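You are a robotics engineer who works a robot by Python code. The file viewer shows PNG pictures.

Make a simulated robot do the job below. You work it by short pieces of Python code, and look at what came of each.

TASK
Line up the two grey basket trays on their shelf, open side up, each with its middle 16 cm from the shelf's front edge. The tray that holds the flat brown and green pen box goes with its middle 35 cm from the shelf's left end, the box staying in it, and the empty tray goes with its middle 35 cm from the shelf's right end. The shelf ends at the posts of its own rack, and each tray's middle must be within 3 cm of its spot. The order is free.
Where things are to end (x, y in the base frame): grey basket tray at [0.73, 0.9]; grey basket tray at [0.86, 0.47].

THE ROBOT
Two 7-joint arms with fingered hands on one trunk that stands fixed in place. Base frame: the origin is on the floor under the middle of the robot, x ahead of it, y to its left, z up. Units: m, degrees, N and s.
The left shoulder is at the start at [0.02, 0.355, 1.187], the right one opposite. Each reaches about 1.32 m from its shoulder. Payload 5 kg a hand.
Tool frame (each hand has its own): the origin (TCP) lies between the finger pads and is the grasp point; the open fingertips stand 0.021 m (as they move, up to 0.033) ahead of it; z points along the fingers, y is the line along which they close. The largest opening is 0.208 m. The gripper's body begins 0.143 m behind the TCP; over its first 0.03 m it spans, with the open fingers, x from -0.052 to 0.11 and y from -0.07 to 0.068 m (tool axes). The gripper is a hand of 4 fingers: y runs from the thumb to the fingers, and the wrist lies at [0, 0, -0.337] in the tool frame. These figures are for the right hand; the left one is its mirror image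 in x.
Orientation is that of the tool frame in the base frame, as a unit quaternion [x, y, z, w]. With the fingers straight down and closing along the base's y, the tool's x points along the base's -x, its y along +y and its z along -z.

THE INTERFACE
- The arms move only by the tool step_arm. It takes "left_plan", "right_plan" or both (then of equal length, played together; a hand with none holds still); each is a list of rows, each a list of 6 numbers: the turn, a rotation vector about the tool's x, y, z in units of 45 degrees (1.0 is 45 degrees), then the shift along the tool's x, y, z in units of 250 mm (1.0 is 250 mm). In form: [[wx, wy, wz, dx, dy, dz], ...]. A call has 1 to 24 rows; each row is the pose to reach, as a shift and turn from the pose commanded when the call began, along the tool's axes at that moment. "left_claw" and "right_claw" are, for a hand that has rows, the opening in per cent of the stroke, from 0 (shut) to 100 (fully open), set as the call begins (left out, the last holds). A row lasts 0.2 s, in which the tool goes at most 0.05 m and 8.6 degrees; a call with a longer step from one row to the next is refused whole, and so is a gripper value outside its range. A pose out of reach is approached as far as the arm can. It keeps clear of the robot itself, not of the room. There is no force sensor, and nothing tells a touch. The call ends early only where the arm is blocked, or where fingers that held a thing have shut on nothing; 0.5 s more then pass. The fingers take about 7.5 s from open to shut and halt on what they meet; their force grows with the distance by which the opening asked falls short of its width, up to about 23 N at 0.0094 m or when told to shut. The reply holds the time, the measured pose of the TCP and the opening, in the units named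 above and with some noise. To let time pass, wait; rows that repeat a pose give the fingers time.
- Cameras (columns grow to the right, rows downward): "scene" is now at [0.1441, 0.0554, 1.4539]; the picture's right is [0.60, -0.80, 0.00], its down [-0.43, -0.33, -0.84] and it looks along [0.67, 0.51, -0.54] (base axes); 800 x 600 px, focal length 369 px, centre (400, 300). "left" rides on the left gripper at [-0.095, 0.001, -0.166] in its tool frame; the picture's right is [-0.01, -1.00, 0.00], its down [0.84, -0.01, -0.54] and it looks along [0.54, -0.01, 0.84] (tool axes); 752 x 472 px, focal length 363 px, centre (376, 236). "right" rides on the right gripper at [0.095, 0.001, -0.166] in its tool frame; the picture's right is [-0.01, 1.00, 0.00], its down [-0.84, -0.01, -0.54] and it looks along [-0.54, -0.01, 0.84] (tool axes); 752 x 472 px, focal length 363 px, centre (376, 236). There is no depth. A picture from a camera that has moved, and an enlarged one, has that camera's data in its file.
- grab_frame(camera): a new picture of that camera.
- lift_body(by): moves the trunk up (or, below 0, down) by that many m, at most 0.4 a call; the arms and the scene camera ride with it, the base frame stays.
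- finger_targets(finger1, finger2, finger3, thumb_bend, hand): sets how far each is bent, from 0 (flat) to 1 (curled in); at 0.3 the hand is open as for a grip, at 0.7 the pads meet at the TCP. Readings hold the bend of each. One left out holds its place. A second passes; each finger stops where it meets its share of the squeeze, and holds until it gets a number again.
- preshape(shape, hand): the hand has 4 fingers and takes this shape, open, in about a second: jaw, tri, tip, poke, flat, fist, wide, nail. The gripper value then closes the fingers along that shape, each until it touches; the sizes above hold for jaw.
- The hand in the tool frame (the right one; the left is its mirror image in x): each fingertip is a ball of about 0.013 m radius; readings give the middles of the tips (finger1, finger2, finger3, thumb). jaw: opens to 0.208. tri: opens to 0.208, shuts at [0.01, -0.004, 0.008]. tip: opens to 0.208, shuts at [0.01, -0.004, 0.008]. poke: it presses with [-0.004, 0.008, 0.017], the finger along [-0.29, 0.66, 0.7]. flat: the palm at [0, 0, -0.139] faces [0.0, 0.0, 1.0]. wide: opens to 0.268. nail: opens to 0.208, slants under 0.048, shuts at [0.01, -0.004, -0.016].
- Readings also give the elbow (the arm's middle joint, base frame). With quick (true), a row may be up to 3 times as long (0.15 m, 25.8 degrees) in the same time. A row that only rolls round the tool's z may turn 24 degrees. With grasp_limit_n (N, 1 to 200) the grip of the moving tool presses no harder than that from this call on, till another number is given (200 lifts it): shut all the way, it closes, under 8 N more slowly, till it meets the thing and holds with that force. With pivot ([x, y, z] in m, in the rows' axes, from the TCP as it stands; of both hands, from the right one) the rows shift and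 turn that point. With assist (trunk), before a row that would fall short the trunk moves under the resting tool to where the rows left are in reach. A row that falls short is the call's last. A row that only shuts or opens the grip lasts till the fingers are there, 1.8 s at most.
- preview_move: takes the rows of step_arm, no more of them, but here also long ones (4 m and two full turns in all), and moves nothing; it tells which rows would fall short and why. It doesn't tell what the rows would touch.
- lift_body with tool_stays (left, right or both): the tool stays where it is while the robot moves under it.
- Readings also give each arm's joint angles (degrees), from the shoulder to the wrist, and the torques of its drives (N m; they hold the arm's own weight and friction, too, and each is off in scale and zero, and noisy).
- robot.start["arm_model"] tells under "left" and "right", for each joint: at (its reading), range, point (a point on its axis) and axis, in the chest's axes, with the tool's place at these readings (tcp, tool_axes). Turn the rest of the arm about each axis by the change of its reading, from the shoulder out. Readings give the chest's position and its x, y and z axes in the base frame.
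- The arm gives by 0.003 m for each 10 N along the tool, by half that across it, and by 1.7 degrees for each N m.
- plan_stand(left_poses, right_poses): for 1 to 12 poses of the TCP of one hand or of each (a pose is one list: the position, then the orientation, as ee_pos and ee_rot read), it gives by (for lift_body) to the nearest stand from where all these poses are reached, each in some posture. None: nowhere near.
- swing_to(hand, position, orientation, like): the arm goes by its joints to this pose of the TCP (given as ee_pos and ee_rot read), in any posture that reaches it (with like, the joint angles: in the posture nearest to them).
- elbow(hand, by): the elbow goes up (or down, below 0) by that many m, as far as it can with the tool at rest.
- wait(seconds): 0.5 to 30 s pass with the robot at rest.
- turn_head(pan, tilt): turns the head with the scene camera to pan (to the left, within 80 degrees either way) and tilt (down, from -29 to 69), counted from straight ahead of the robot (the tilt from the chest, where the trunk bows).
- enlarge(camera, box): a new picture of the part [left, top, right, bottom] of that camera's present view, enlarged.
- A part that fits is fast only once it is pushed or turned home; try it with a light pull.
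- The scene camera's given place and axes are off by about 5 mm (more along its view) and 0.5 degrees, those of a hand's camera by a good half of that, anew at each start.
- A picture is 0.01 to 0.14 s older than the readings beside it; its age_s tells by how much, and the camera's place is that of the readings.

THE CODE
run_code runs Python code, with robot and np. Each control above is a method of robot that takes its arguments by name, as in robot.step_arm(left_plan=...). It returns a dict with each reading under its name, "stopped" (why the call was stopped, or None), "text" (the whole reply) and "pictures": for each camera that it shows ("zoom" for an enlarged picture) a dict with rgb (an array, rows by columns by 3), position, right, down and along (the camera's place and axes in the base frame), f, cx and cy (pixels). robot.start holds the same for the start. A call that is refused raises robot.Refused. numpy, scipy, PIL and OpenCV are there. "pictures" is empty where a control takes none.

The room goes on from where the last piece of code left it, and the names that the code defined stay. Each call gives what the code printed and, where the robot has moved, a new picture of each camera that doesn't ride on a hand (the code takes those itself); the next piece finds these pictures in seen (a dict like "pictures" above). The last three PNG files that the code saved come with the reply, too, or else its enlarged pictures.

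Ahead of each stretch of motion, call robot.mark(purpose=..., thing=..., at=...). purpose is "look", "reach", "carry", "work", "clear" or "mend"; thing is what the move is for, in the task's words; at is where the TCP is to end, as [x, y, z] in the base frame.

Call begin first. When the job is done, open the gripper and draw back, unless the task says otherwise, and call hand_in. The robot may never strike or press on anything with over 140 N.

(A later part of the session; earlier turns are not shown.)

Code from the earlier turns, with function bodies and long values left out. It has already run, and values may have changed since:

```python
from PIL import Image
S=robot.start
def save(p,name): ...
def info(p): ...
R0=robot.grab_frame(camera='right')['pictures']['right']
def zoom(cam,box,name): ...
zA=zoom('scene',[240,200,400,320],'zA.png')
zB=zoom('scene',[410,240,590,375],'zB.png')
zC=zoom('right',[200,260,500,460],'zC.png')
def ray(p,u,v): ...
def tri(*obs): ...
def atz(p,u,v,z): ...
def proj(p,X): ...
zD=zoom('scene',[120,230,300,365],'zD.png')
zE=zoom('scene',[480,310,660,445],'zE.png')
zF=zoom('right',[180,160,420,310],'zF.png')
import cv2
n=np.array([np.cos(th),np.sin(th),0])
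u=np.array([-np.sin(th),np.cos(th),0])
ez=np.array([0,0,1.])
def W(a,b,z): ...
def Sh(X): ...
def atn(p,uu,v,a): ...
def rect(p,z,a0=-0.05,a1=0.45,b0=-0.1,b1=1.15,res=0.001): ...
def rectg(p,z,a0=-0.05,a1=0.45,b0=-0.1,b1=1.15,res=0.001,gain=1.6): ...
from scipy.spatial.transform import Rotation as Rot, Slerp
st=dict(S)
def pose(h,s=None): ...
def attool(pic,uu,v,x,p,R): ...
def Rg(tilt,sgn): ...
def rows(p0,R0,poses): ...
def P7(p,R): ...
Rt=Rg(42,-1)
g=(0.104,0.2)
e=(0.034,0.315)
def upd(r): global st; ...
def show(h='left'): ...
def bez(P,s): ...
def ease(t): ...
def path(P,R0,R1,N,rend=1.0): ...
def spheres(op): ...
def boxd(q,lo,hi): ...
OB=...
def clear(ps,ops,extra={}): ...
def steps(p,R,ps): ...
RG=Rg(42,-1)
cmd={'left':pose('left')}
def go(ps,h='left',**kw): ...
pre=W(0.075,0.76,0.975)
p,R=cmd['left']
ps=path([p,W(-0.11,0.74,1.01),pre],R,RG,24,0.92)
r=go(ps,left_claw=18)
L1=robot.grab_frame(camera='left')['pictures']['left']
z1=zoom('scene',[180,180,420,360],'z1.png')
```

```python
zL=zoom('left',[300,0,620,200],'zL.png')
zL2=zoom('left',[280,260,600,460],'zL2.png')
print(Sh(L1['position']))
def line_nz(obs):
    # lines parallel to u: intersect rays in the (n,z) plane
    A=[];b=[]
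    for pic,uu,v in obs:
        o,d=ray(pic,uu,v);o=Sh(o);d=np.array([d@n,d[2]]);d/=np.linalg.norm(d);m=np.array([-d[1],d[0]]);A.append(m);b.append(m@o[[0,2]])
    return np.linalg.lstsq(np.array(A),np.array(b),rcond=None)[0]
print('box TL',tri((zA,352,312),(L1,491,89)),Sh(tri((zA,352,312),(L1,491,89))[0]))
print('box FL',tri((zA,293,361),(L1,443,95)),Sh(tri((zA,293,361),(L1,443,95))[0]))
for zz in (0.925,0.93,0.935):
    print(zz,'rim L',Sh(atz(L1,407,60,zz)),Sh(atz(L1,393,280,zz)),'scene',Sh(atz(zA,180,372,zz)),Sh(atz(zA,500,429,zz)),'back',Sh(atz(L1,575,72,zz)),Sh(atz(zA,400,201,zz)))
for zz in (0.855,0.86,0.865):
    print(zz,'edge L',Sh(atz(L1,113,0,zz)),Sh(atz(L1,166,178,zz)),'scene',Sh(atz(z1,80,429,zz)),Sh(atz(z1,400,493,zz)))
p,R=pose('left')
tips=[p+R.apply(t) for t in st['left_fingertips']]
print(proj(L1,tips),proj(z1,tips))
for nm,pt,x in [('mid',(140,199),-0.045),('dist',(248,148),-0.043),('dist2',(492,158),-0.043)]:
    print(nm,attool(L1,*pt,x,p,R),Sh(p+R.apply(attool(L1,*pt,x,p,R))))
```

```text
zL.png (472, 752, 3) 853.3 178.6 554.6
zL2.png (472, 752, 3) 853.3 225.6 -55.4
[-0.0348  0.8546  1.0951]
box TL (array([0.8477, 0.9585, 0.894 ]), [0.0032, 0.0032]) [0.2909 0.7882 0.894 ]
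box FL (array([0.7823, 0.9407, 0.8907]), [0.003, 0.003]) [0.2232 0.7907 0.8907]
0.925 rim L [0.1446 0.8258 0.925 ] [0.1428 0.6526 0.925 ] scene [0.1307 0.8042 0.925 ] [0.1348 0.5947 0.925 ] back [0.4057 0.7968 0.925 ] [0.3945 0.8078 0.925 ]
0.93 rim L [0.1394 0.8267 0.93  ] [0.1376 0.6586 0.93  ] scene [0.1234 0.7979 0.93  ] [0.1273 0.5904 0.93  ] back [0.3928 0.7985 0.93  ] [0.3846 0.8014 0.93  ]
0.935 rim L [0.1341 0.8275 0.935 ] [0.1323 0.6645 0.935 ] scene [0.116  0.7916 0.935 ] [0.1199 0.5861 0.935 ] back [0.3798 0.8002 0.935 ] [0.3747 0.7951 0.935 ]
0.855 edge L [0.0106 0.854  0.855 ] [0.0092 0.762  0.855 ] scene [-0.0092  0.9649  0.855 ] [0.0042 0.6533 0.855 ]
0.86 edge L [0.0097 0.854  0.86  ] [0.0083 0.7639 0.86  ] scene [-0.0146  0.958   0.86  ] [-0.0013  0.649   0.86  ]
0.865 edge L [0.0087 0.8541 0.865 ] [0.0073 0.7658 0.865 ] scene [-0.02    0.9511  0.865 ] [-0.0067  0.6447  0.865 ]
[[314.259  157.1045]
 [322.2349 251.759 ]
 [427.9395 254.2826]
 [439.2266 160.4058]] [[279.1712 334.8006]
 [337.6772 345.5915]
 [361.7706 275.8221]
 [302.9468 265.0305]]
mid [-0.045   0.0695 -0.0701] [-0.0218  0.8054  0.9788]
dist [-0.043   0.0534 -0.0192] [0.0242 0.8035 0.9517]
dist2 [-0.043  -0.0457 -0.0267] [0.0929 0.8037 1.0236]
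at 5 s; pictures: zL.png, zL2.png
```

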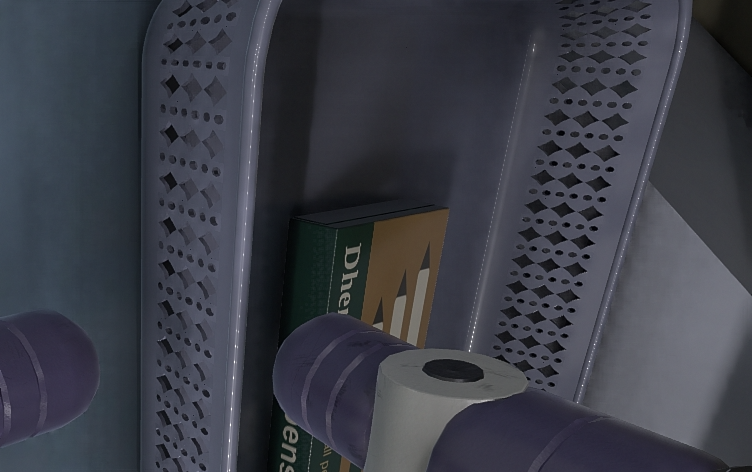

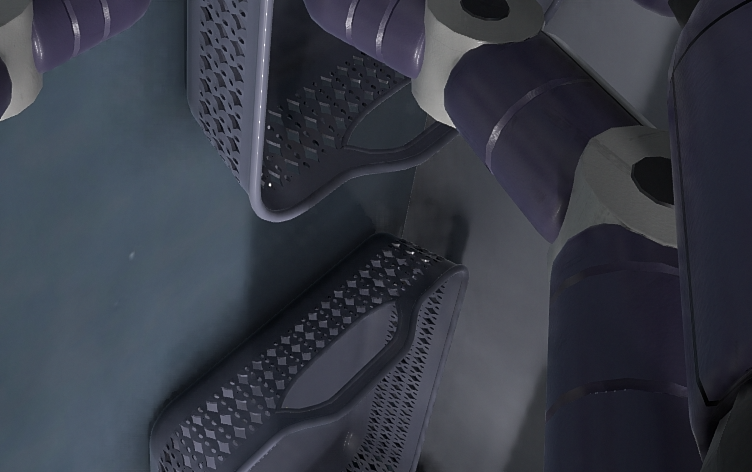

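```python
def over(pic,pts,rad,name,gain=1.5):
    im=np.clip(pic['rgb']*gain,0,255).astype(np.uint8).copy()
    for X in pts:
        d=X-pic['position'];D=np.linalg.norm(d);d/=D;a=np.cross(d,[0,0,1.]);a/=np.linalg.norm(a);b=np.cross(d,a)
        t=np.linspace(0,2*np.pi,40)
        c=proj(pic,X+rad*(np.cos(t)[:,None]*a+np.sin(t)[:,None]*b))
        cv2.polylines(im,[np.round(c*16).astype(np.int32)],True,(0,255,0),1,cv2.LINE_AA,4)
    Image.fromarray(im).save(name)
zt1=robot.enlarge(camera='scene',box=[200,220,334,320])['pictures']['zoom']
zt2=robot.enlarge(camera='left',box=[240,120,520,296])['pictures']['zoom']
pr,Rr=pose('right');tipsR=[pr+Rr.apply(t) for t in st['right_fingertips']]
zt3=robot.enlarge(camera='scene',box=[410,230,660,417])['pictures']['zoom']
over(zt1,tips,0.013,'t1.png');over(zt2,tips,0.013,'t2.png');over(zt3,tipsR,0.013,'t3.png',1.2)
print(proj(zt1,tips),proj(zt2,tips),proj(zt3,tipsR),proj(R0,tipsR))
```

```text
[[380.662  362.3288]
 [485.4453 381.6551]
 [528.5963 256.6991]
 [423.2437 237.3716]] [[199.7165  99.5097]
 [221.107  353.3642]
 [504.597  360.1322]
 [534.8678 108.3635]] [[ 86.0197 403.0235]
 [ 73.2756 315.4646]
 [600.009  312.0868]
 [667.3232 400.1705]] [[603.453  158.4768]
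 [571.6479 251.8113]
 [180.6356 255.4947]
 [146.1151 162.4381]]
at 5 s; pictures: t1.png, t2.png, t3.png
```

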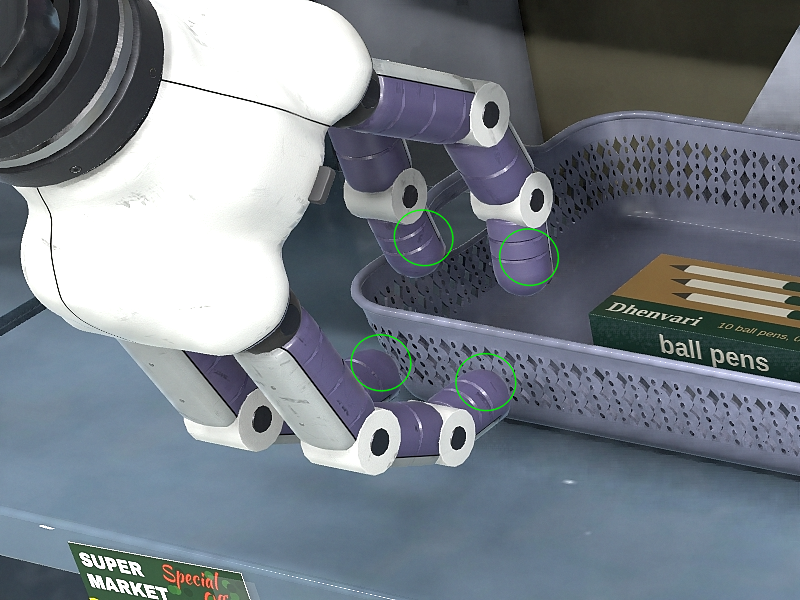

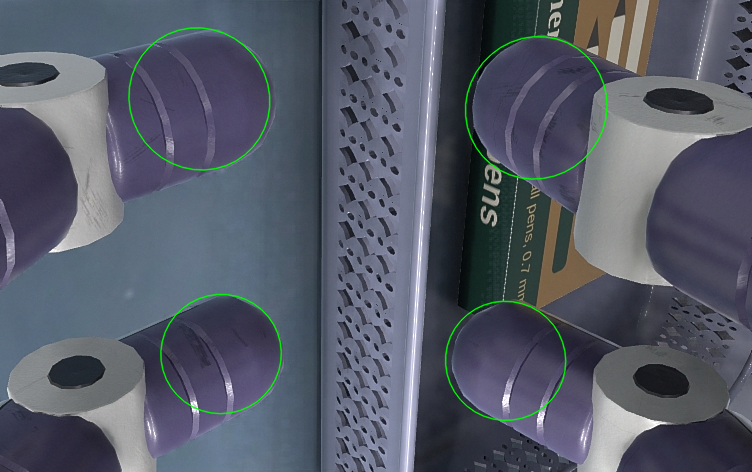

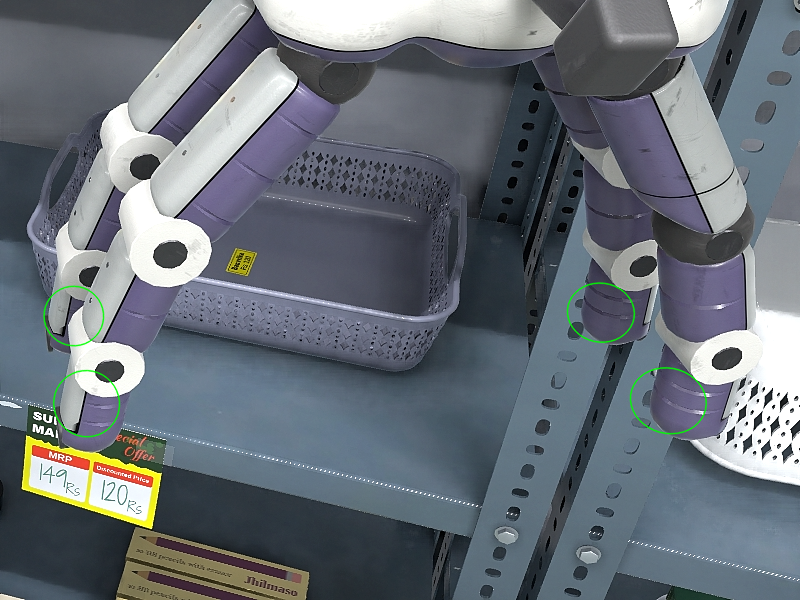

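```python
from scipy.optimize import least_squares
def corr(pic,c):
    M=np.stack([pic['right'],pic['down'],pic['along']],1)
    M2=M@Rot.from_rotvec(c[3:]).as_matrix()
    return {**pic,'position':pic['position']+M@c[:3],'right':M2[:,0],'down':M2[:,1],'along':M2[:,2]}
known=[(0,zt1,tips,[(371,376),(480,398),(523,267),(416,248)],0.001),(1,zt2,tips,[(205,101),(222,354),(511,361),(542,109)],0.0007),
       (0,zt3,tipsR,[(93,417),(79,327),(617,316),(689,406)],0.001),(2,R0,tipsR,[(609,161),(577,254),(189,259),(155,167)],0.0015)]
shared=[[(0,zA,352,312),(1,zL,449,208)],[(0,zA,293,361),(1,zL,338,228)],
 [(0,zB,337,319),(2,zC,352,235)],[(0,zB,39,517),(2,zC,615,60)],[(0,zB,14,517),(2,zC,635,63)],
 [(0,zE,392,387),(2,zF,217,186)],[(0,zE,506,413),(2,zF,110,153)],[(0,zE,356,347),(2,zF,247,223)],[(0,zE,344,390),(2,zF,264,191)],
 [(0,zB,68,247),(2,zC,572,295),(1,zL2,279,408)]]
def res(x):
    C=x[:18].reshape(3,6);out=[]
    out+=list(C[0]/np.array([.004,.004,.007,.007,.007,.007]))+list(C[1]/np.array([.002,.002,.004,.004,.004,.004]))+list(C[2]/np.array([.002,.002,.004,.004,.004,.004]))
    for ci,pic,X,uv,s in known:
        pc=corr(pic,C[ci])
        for x_,q in zip(X,uv):
            o,d=ray(pc,*q);out+=list(np.cross(d,x_-o)/s)
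    for obs in shared:
        ob=[(corr(pic,C[ci]),a,b) for ci,pic,a,b in obs];X=tri(*ob)[0]
        for o_ in ob:
            o,d=ray(*o_);out+=list(np.cross(d,X-o)/0.001)
    # straight level lines: front edge, left tray front and back rims, right tray front and back rims
    n0,k,zs,a1,k1,zr,w,a2,k2=x[18:]
    def ln(obs,a,k,z,s=0.0012):
        for ci,pic,uu,v in obs:
            q=Sh(atz(corr(pic,C[ci]),uu,v,z));out.append((q[0]-a-k*(q[1]-0.5))/s)
    ln([(0,zE,356,347),(0,zE,0,265),(0,zD,800,437),(0,zD,545,380),(2,zF,247,223),(2,zC,752,105),(1,L1,113,0),(1,L1,166,178)],n0,k,zs)
    ln([(0,zA,180,372),(0,zA,500,429),(1,zL,253,100),(1,zL2,263,60)],a1,k1,zr,0.002)
    ln([(0,zA,400,202),(0,zA,660,241),(1,zL,662,130),(1,zL,588,380)],a1+w,k1,zr,0.002)
    ln([(0,zB,275,342),(0,zB,560,397),(2,zC,545,231),(2,zC,205,147)],a2,k2,zr,0.002)
    ln([(0,zB,445,148),(0,zB,590,171),(2,zC,450,423),(2,zC,140,363)],a2+w,k2,zr,0.002)
    return np.array(out)
f=least_squares(res,np.r_[np.zeros(18),0,0,0.86,0.13,0,0.93,0.25,0.1,0],loss='soft_l1',x_scale=0.01)
C=f.x[:18].reshape(3,6);print(C,f.x[18:],np.sqrt(np.mean(f.fun**2)),np.abs(f.fun).max())
print(np.sqrt(np.diag(np.linalg.inv(f.jac.T@f.jac)))[18:])
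for obs in shared: print(Sh(tri(*[(corr(pic,C[ci]),a,b) for ci,pic,a,b in obs])[0]))
zs,zr=f.x[20],f.x[23]
print('post inner R',Sh(atz(corr(zE,C[0]),356,347,zs)),'outer R',Sh(atz(corr(zE,C[0]),445,368,zs)),'inner L',Sh(atz(corr(zD,C[0]),238,309,zs)),'outer L',Sh(atz(corr(zD,C[0]),192,299,zs)))
print('targets',Sh([0.73,0.9,0]),Sh([0.86,0.47,0]))
Image.fromarray(rectg(corr(z1,C[0]),zr,0.0,0.45,0.5,1.05,0.0006)).save('rA.png')
Image.fromarray(rectg(corr(L1,C[1]),zr,0.0,0.45,0.5,1.05,0.0006)).save('rB.png')
Image.fromarray(rectg(corr(zC,C[2]),zr,0.0,0.45,-0.05,0.5,0.0006)).save('rC.png')
```

```text
[[-0.0006 -0.0051  0.0111 -0.0022 -0.0007  0.0109]
 [-0.0009 -0.0004  0.0014 -0.0007 -0.0003 -0.0031]
 [-0.003  -0.0017 -0.0016 -0.0016 -0.0019  0.0005]] [0.0063 0.008  0.8591 0.1326 0.0093 0.9313 0.2523 0.103  0.008 ] 0.43063235872387345 1.5900716247277507
[0.0017 0.0027 0.002  0.005  0.0094 0.0033 0.003  0.0055 0.01  ]
[0.2942 0.7878 0.8938]
[0.2238 0.7887 0.8933]
[0.2292 0.199  0.8674]
[0.004  0.3238 0.857 ]
[0.0015 0.3377 0.8562]
[-0.005  -0.012   0.8458]
[-0.0087 -0.061   0.8494]
[-0.0002  0.0075  0.8615]
[-0.0015  0.0074  0.8333]
[0.1779 0.3599 0.918 ]
post inner R [0.0024 0.007  0.8591] outer R [ 0.0017 -0.0327  0.8591] inner L [0.0106 1.0924 0.8591] outer L [0.0104 1.1327 0.8591]
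targets [0.1611 0.7675 0.    ] [0.1566 0.3183 0.    ]
at 5 s; pictures: rA.png, rB.png, rC.png
```

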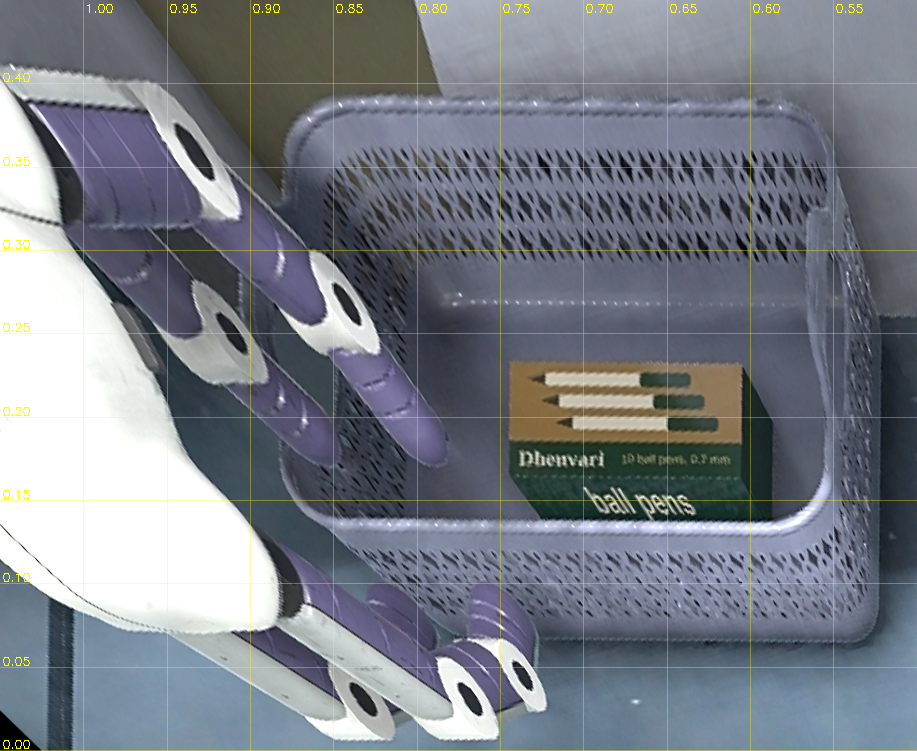

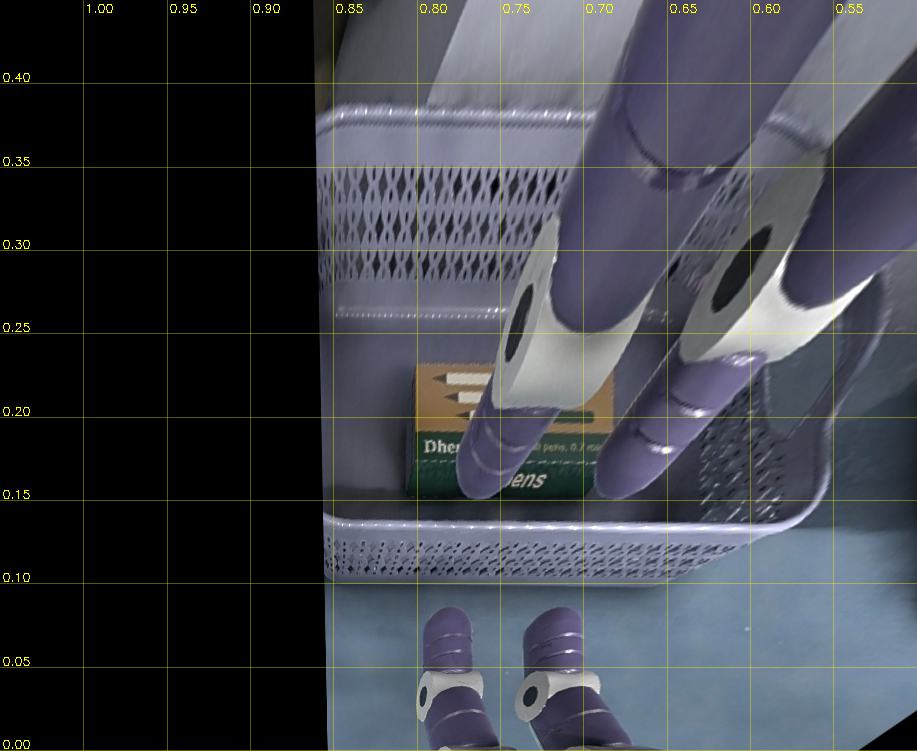

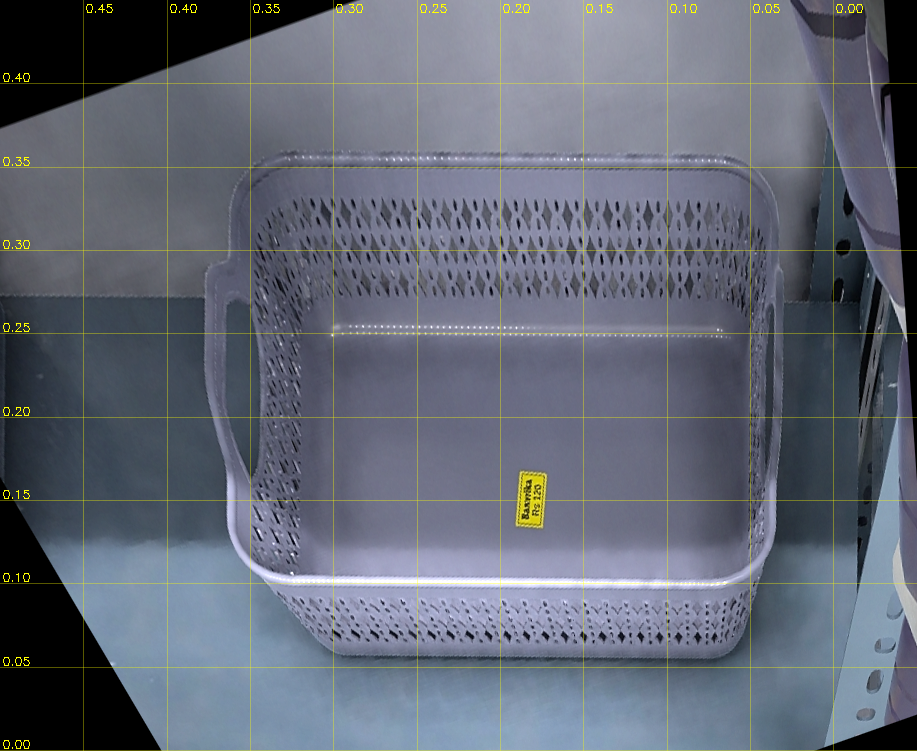

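```python
p,R=cmd['left']
g1=W(0.135,0.76,0.912)
ps=path([p,W(0.128,0.76,0.963),g1],R,RG,8)
r=go(ps)
r=go([(g1,RG)],left_claw=0,grasp_limit_n=10)
L2=robot.grab_frame(camera='left')['pictures']['left'];save(L2,'l2.png')
z2=zoom('scene',[200,200,400,350],'z2.png')
```

```text
t 7.3 stopped None Sh [0.1351 0.761  0.912 ] open 0.0367 bend [0.63, 0.63, 0.63, 0.63] 
 q [42.1, 95.3, -48.4, 104.3, -112.9, 47.1, 39.2] 
 tq [28.7, 40.36, 28.71, -4.84, -1.38, -2.51, -0.07] elbow [-0.5234  0.9436  1.2181]
 tips [array([0.1183, 0.7896, 0.8838]), array([0.1179, 0.7322, 0.885 ]), array([0.1634, 0.7319, 0.927 ]), array([0.1636, 0.7896, 0.927 ])]
 err [-0.0003  0.001   0.    ] 0.33885358360857615
t 9.1 stopped None Sh [0.1355 0.7609 0.9104] open 0.0017 bend [0.7, 0.7, 0.7, 0.7] 
 q [42.1, 95.2, -48.3, 104.2, -112.7, 47.5, 38.8] 
 tq [30.82, 39.94, 30.14, -3.09, -1.42, -2.86, 0.06] elbow [-0.5207  0.9442  1.2161]
 tips [array([0.1307, 0.7905, 0.8961]), array([0.1313, 0.7319, 0.8963]), array([0.1503, 0.7315, 0.9133]), array([0.1511, 0.7896, 0.9126])]
 err [ 0.0002  0.001  -0.0016] 0.25843403793136915
z2.png (600, 800, 3) 1474.9 800.0 400.0
at 9 s; pictures: scene, l2.png, z2.png
```

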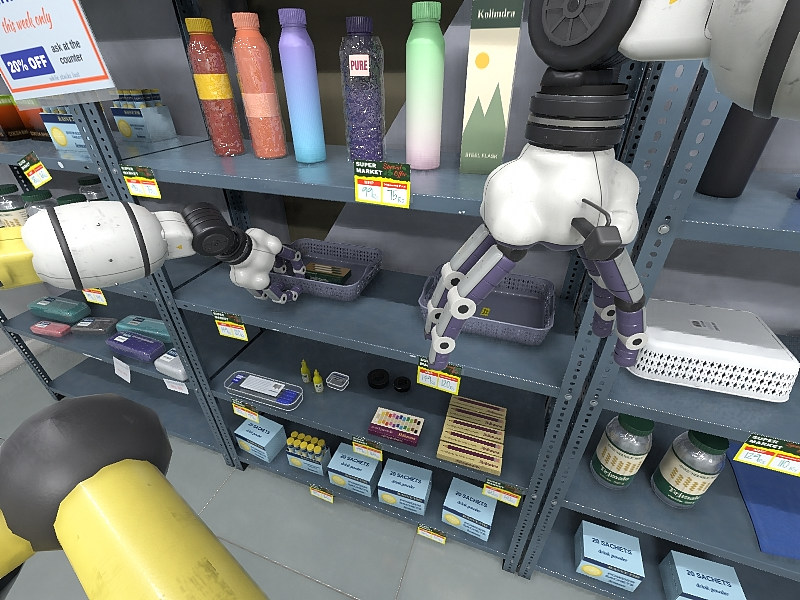

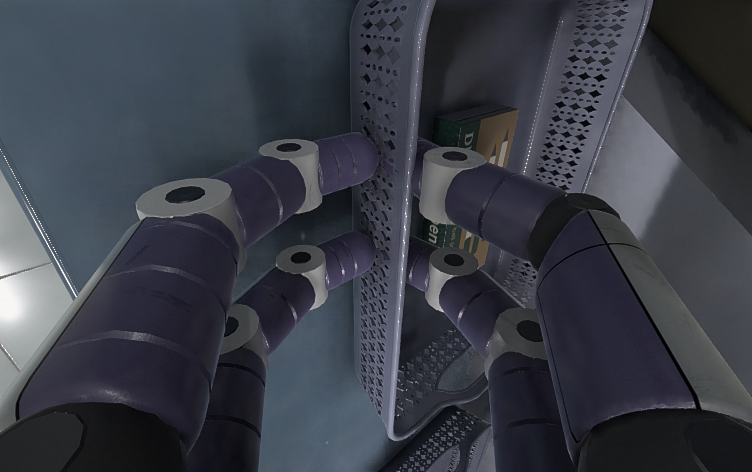

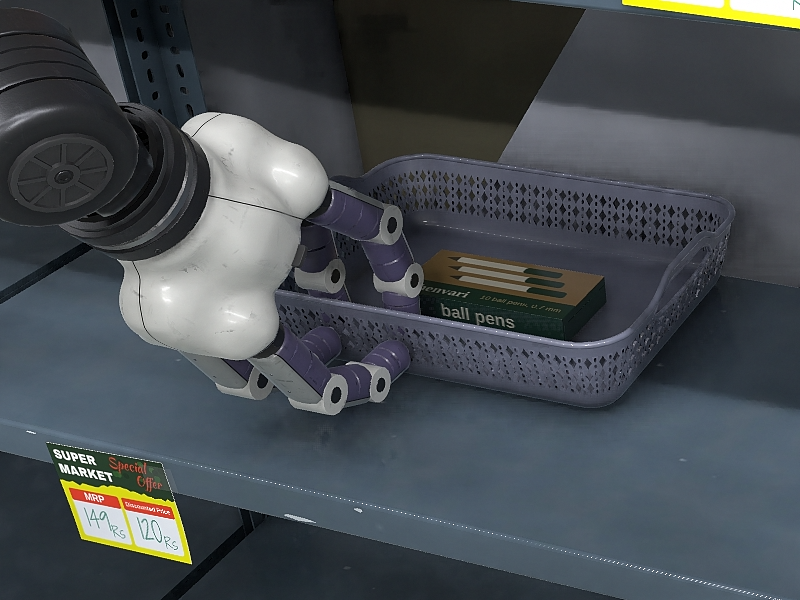

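```python
e1=g1-0.096*n+0.056*u
robot.mark(purpose='carry',thing='grey basket tray that holds the pen box',at=e1.tolist())
ps=path([g1,(g1+e1)/2+0.006*ez,e1],RG,RG,13)
print(clear(ps,[0.002]*13))
r=go(ps)
L3=robot.grab_frame(camera='left')['pictures']['left'];save(L3,'l3.png')
z3=zoom('scene',[180,210,380,360],'z3.png')
Image.fromarray(np.vstack([rectg(corr(z3,C[0]),zr,-0.03,0.35,0.5,1.05,0.0007),rectg(corr(L3,C[1]),zr,-0.03,0.35,0.5,1.05,0.0007)])).save('rA.png')
```

```text
{'upper': 0.03, 'shelf': 0.016, 'postL': 0.158, 'postR': 0.676}
t 12.2 stopped None Sh [0.0402 0.8174 0.9107] open 0.0017 bend [0.7, 0.7, 0.7, 0.7] 
 q [42.5, 110.1, -58.7, 112.1, -107.7, 34.7, 39.3] 
 tq [18.34, 39.97, 26.64, -8.22, -1.19, -2.7, -0.05] elbow [-0.6105  0.9518  1.3051]
 tips [array([0.0352, 0.847 , 0.8965]), array([0.036 , 0.7884, 0.8966]), array([0.055 , 0.788 , 0.9135]), array([0.0557, 0.8461, 0.9129])]
 err [ 0.0007  0.0017 -0.0013] 0.3706899864506039
z3.png (600, 800, 3) 1474.9 880.0 360.0
at 12 s; pictures: scene, l3.png, z3.png, rA.png
```

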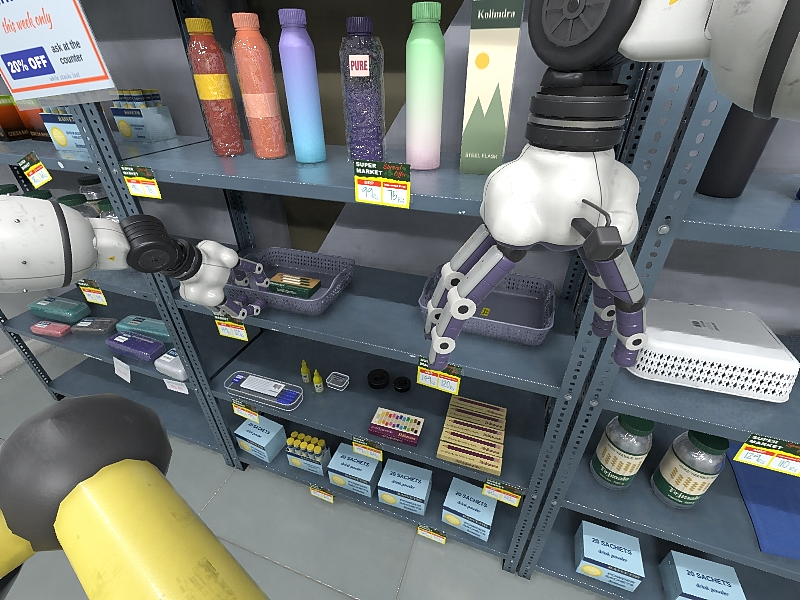

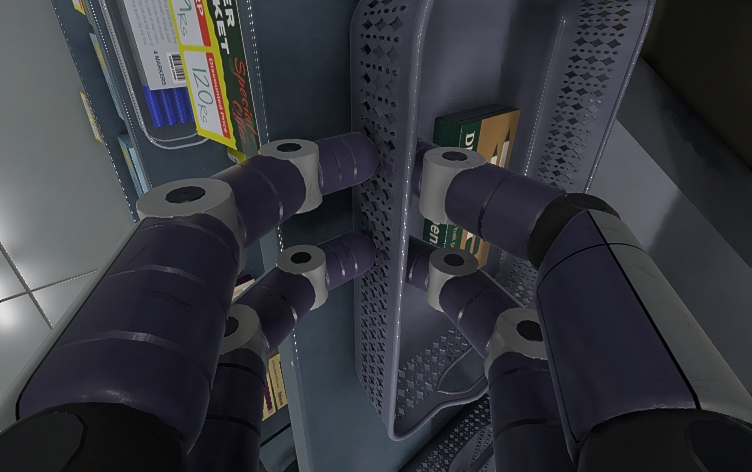

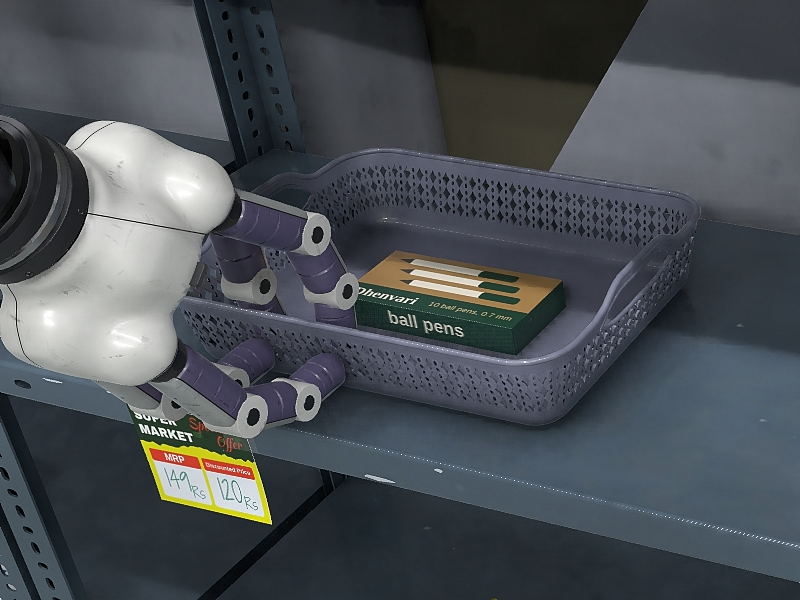

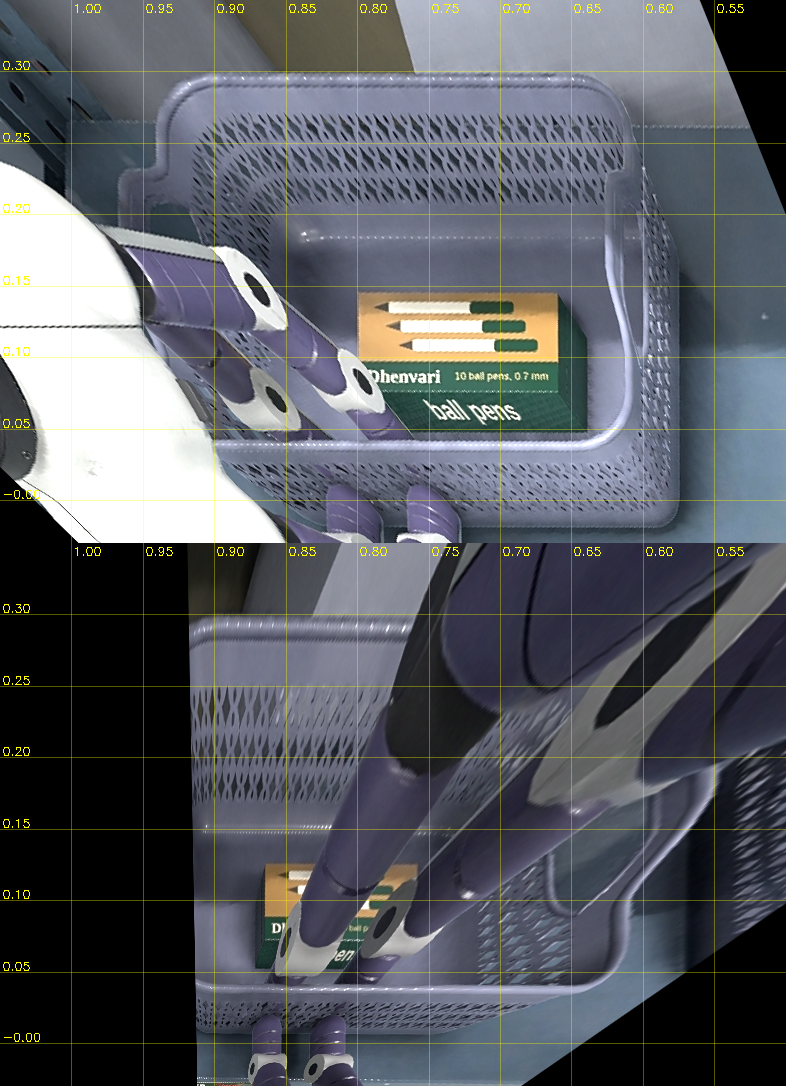

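```python
AM=S['arm_model']
def fk(h,q):
    m=AM[h];P=np.array(m['point']+[m['tcp']]);A=np.array(m['axis']);T=np.array(m['tool_axes'])
    for i in range(7):
        Rr_=Rot.from_rotvec(A[i]/np.linalg.norm(A[i])*np.radians(q[i]-m['at'][i]))
        P[i+1:]=P[i]+Rr_.apply(P[i+1:]-P[i]);T=Rr_.apply(T)
        if i<6:A[i+1:]=Rr_.apply(A[i+1:])
    return P+np.array(st['chest position']),A,Rot.from_matrix(T.T)
def ik(h,p,R,q0):
    lo,hi=np.array(AM[h]['range']).T
    def f_(q):
        P,A,T=fk(h,q);return np.r_[(P[-1]-p)*1000,(T.inv()*R).as_rotvec()*300,(q-q0)*0.02]
    return least_squares(f_,np.clip(q0,lo+.01,hi-.01),bounds=(lo,hi)).x
print(Sh(fk('left',st['left_joint angles'])[0][-1]))
RG2=Rg(40,-1)
up1=W(0.002,0.805,0.972);pre2=W(0.072,0.30,0.968);g2=W(0.1015,0.278,0.912);e2=g2-0.066*n+0.120*u
psA=path([e1,W(0.032,0.816,0.962),up1],RG,RG,6)
psB=path([up1,W(-0.015,0.6,0.976),W(0.02,0.42,0.974),pre2],RG,RG2,20)
psC=path([pre2,W(0.097,0.28,0.958),g2],RG2,RG2,7)
psD=path([g2,(g2+e2)/2+0.006*ez,e2],RG2,RG2,14)
end=W(-0.10,0.62,1.03)
psE=path([e2,e2+0.08*ez-0.01*n,W(-0.02,0.42,1.0),end],RG2,RG2,14)
rs=[(pr+Rr.apply(np.array(c)*[-1,1,1]),r_) for c,r_ in spheres(0.208)]
q=np.array(st['left_joint angles'])
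for nm,pp in zip('ABCDE',(psA,psB,psC,psD,psE)):
    dm=9;fm=9
    for p_,R_ in pp:
        q=ik('left',p_,R_,q);P,A,T=fk('left',q)
        ls=[(p_+R_.apply(c),r_) for c,r_ in spheres(0.037)]
        fa=[(P[5]+A[4]*s,r_) for s,r_ in((0.07,0.05),(0.13,0.07),(0.2,0.085),(0.28,0.08),(0.36,0.07),(0.48,0.09))]
        dm=min(dm,min(np.linalg.norm(a-b)-ra-rb for a,ra in ls+fa for b,rb in rs))
        fm=min(fm,min(-Sh(a)[0]-ra for a,ra in fa))
    print(nm,'to right hand %.3f forearm to rack %.3f'%(dm,fm),clear(pp,[0.037]*30,{'trayL':((0.036,0.607,0.86),(0.29,0.94,0.935)),'trayR':((0.098,0.03,0.86),(0.36,0.365,0.935))}),q.round(0),Sh(P[3]))
print(steps(up1,RG,psB))
print(robot.preview_move(left_plan=rows(*cmd['left'],psA[2::3]+psB[3::4]+psC+psD[1::4]+psE[1::3]))['text'])
```

```text
[0.0404 0.8167 0.9128]
A to right hand 0.489 forearm to rack 0.199 {'upper': 0.073, 'shelf': 0.012, 'postL': 0.158, 'postR': 0.728, 'trayL': -0.013, 'trayR': 0.405} [  45.  116.  -56.  118. -102.   37.   38.] [-0.6572  0.9466  1.3435]
B to right hand 0.038 forearm to rack 0.094 {'upper': 0.036, 'shelf': 0.061, 'postL': 0.188, 'postR': 0.218, 'trayL': 0.034, 'trayR': 0.027} [  62.   50.  -50.  119. -138.  101.   67.] [-0.2626  0.7191  1.0442]
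C to right hand 0.039 forearm to rack 0.076 {'upper': 0.036, 'shelf': 0.005, 'postL': 0.663, 'postR': 0.193, 'trayL': 0.234, 'trayR': -0.013} [  59.   47.  -53.  115. -143.   96.   67.] [-0.2607  0.7011  1.0203]
D to right hand 0.046 forearm to rack 0.076 {'upper': 0.048, 'shelf': 0.005, 'postL': 0.566, 'postR': 0.195, 'trayL': 0.163, 'trayR': -0.013} [  52.   65.  -48.  127. -136.   91.   68.] [-0.3463  0.8256  1.058 ]
E to right hand 0.090 forearm to rack 0.147 {'upper': 0.062, 'shelf': 0.009, 'postL': 0.393, 'postR': 0.321, 'trayL': 0.107, 'trayR': 0.016} [  58.  111.  -49.  140. -108.   64.   59.] [-0.6444  0.9595  1.2913]
(np.float64(0.03981328594866995), np.float64(0.1495000000000035))
every row is in reach
left fingertips at the last pose, as now bent (base frame): [[0.512, 0.708, 1.014], [0.529, 0.653, 1.014], [0.548, 0.659, 1.031], [0.531, 0.714, 1.031]]
at 12 s; pictures: scene
```

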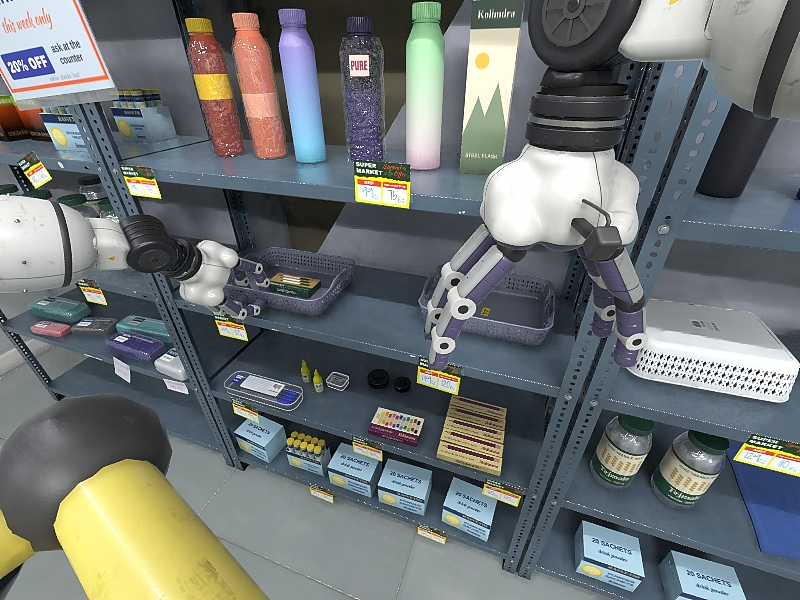

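```python
robot.mark(purpose='clear',thing='grey basket tray that holds the pen box',at=up1.tolist())
r=go([(e1,RG)],left_claw=18)
assert st['left_opening']>0.028 and not r['stopped']
r=go(psA)
assert not r['stopped']
robot.mark(purpose='reach',thing='empty grey basket tray',at=g2.tolist())
r=go(psB)
L4=robot.grab_frame(camera='left')['pictures']['left'];save(L4,'l4.png')
R4=robot.grab_frame(camera='right')['pictures']['right'];save(R4,'r4.png')
Image.fromarray(rectg(corr(L4,C[1]),zr,-0.03,0.42,-0.05,0.5,0.0006)).save('rA.png')
print(st['right_ee_pos'],st['chest position'])
```

```text
t 13.3 stopped None Sh [0.0401 0.817  0.9108] open 0.037 bend [0.63, 0.63, 0.63, 0.63] 
 q [42.6, 110.2, -59.1, 112.2, -108.2, 34.1, 39.7] 
 tq [19.01, 41.14, 25.88, -7.48, -1.07, -2.71, -0.09] elbow [-0.6133  0.9528  1.3081]
 tips [array([0.022 , 0.8456, 0.8835]), array([0.0214, 0.7878, 0.8835]), array([0.0688, 0.7882, 0.9246]), array([0.0696, 0.8455, 0.9264])]
 err [ 0.0008  0.0013 -0.0012] 0.11369774955266346
t 14.9 stopped None Sh [0.0025 0.8065 0.9716] open 0.037 bend [0.63, 0.63, 0.63, 0.63] 
 q [44.4, 116.5, -56.6, 117.6, -102.7, 36.6, 38.1] 
 tq [15.24, 36.67, 24.7, -10.02, -1.27, -2.59, -0.02] elbow [-0.6552  0.9467  1.3466]
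 tips [array([-0.0157,  0.835 ,  0.9442]), array([-0.0162,  0.7772,  0.9443]), array([0.0311, 0.7777, 0.9854]), array([0.0318, 0.835 , 0.9873])]
 err [ 0.      0.0015 -0.0004] 0.18882639668955395
t 19.2 stopped None Sh [0.0732 0.3013 0.9657] open 0.037 bend [0.63, 0.63, 0.63, 0.63] 
 q [59.8, 48.7, -47.6, 119.4, -139.1, 102.4, 65.2] 
 tq [50.98, 10.12, 23.62, 4.61, -2.79, -1.46, -0.17] elbow [-0.2618  0.7132  1.0289]
 tips [array([0.0539, 0.3299, 0.9391]), array([0.0535, 0.2721, 0.9391]), array([0.1024, 0.2726, 0.9784]), array([0.1031, 0.3299, 0.9803])]
 err [ 0.0007  0.0016 -0.0023] 0.10211527293120223
[0.5496, 0.1572, 1.149] [-0.0001, -0.0001, 1.1875]
at 19 s; pictures: scene, l4.png, r4.png, rA.png
```

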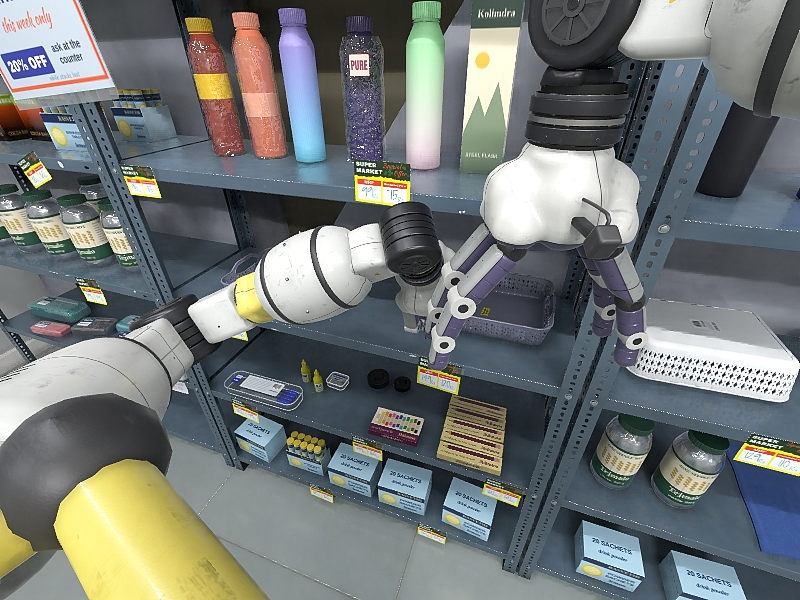

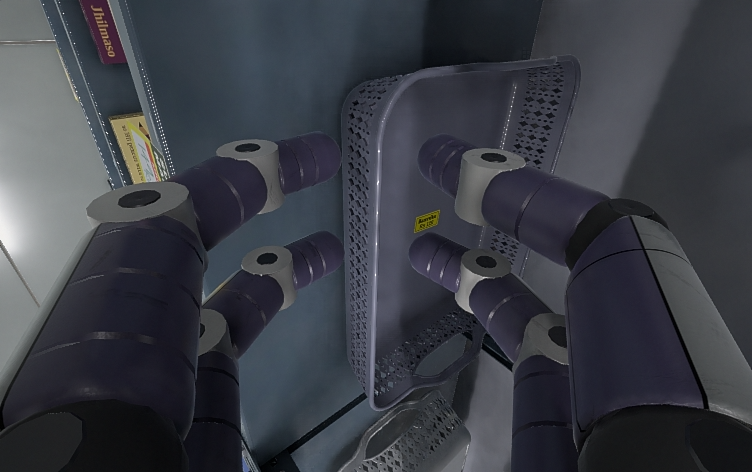

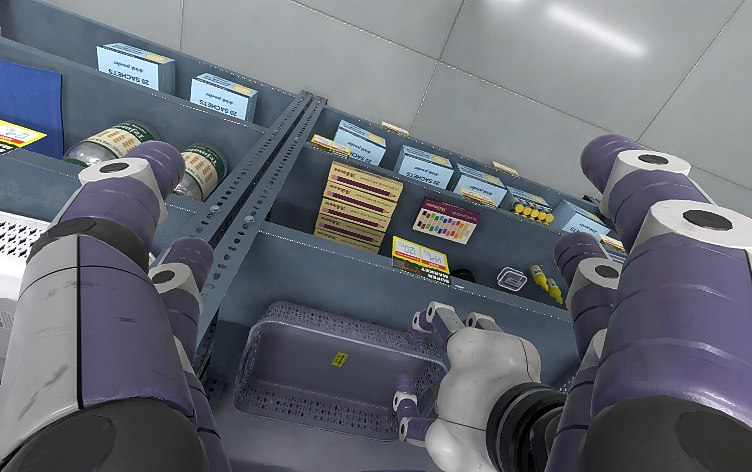

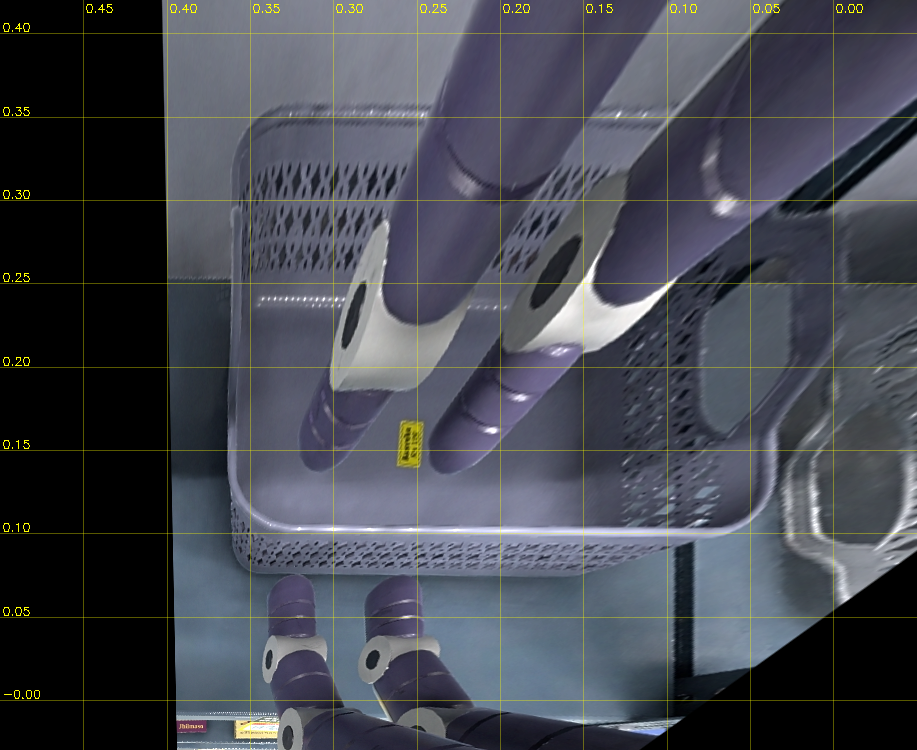

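```python
g2=W(0.102,0.276,0.913)
psC=path([pre2,W(0.097,0.279,0.958),g2],RG2,RG2,7)
r=go(psC)
assert not r['stopped']
r=go([(g2,RG2)],left_claw=0,grasp_limit_n=10)
L5=robot.grab_frame(camera='left')['pictures']['left'];save(L5,'l5.png')
R5=zoom('right',[200,250,552,471],'r5.png')
Image.fromarray(np.vstack([rectg(corr(R5,C[2]),zr,0.02,0.42,-0.05,0.5,0.0007),rectg(corr(L5,C[1]),zr,0.02,0.42,-0.05,0.5,0.0007)])).save('rA.png')
```

```text
t 21.0 stopped None Sh [0.1012 0.2759 0.91  ] open 0.037 bend [0.63, 0.63, 0.63, 0.63] 
 q [57.4, 46.0, -50.5, 114.6, -144.1, 97.5, 65.1] 
 tq [53.02, 10.05, 23.64, 5.39, -2.93, -1.31, -0.17] elbow [-0.2609  0.6901  1.0039]
 tips [array([0.0821, 0.3044, 0.8833]), array([0.0817, 0.2466, 0.8834]), array([0.1304, 0.2471, 0.9228]), array([0.131 , 0.3044, 0.9246])]
 err [-0.0007 -0.0004 -0.003 ] 0.23517704351553098
t 22.8 stopped None Sh [0.1013 0.2762 0.9098] open 0.0006 bend [0.7, 0.7, 0.7, 0.7] 
 q [57.4, 46.0, -50.5, 114.4, -143.9, 97.6, 64.9] 
 tq [55.27, 8.87, 24.03, 5.85, -2.92, -1.27, 0.04] elbow [-0.2587  0.6913  1.0062]
 tips [array([0.0954, 0.3056, 0.8954]), array([0.0959, 0.2478, 0.8947]), array([0.1163, 0.2474, 0.911 ]), array([0.1159, 0.3056, 0.9114])]
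 err [-0.0007  0.     -0.0032] 0.27604275867430506
r5.png (472, 752, 3) 775.5 376.0 -29.9
at 23 s; pictures: scene, l5.png, r5.png, rA.png
```

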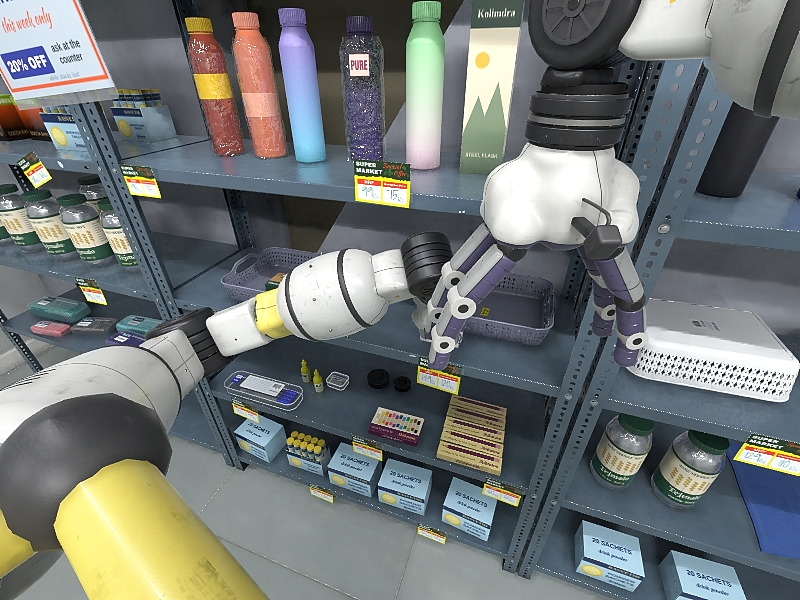

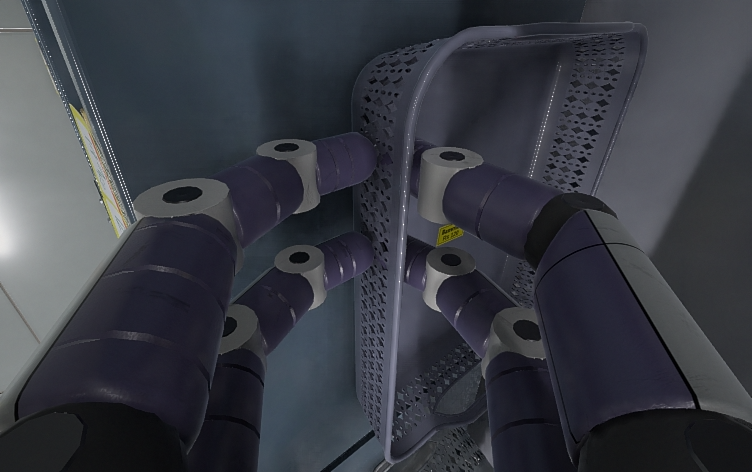

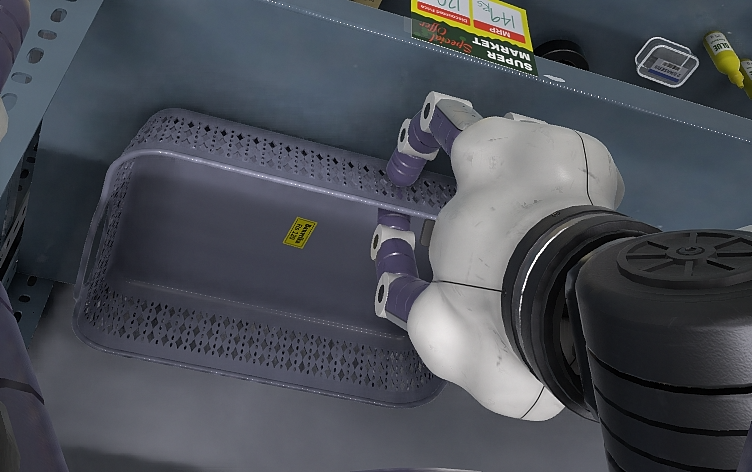

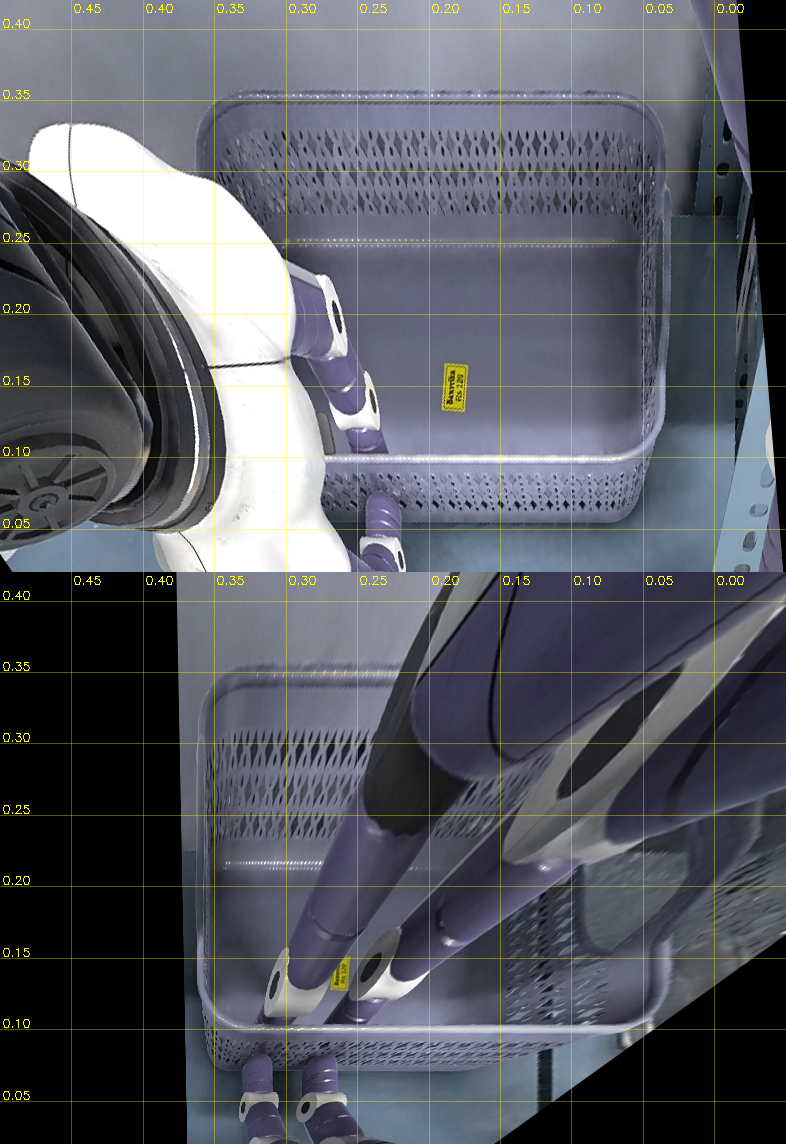

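```python
e2=g2-0.064*n+0.121*u
robot.mark(purpose='carry',thing='empty grey basket tray',at=e2.tolist())
psD=path([g2,(g2+e2)/2+0.006*ez,e2-0.001*ez],RG2,RG2,14)
r=go(psD)
L6=robot.grab_frame(camera='left')['pictures']['left'];save(L6,'l6.png')
R6=zoom('right',[250,250,602,471],'r6.png')
Image.fromarray(np.vstack([rectg(corr(R6,C[2]),zr,-0.03,0.35,0.05,0.6,0.0007),rectg(corr(L6,C[1]),zr,-0.03,0.35,0.05,0.6,0.0007)])).save('rA.png')
```

```text
t 26.0 stopped None Sh [0.0381 0.3974 0.9113] open 0.0015 bend [0.7, 0.7, 0.7, 0.7] 
 q [49.8, 63.1, -44.9, 127.0, -137.0, 92.3, 66.5] 
 tq [42.87, 19.04, 24.36, 3.75, -3.15, -1.4, -0.15] elbow [-0.3464  0.8204  1.0408]
 tips [array([0.0322, 0.4268, 0.8968]), array([0.0326, 0.369 , 0.8963]), array([0.053 , 0.3686, 0.9126]), array([0.0527, 0.4268, 0.9129])]
 err [-0.      0.0004 -0.0007] 0.209612774010555
r6.png (472, 752, 3) 775.5 269.2 -29.9
at 26 s; pictures: scene, l6.png, r6.png, rA.png
```

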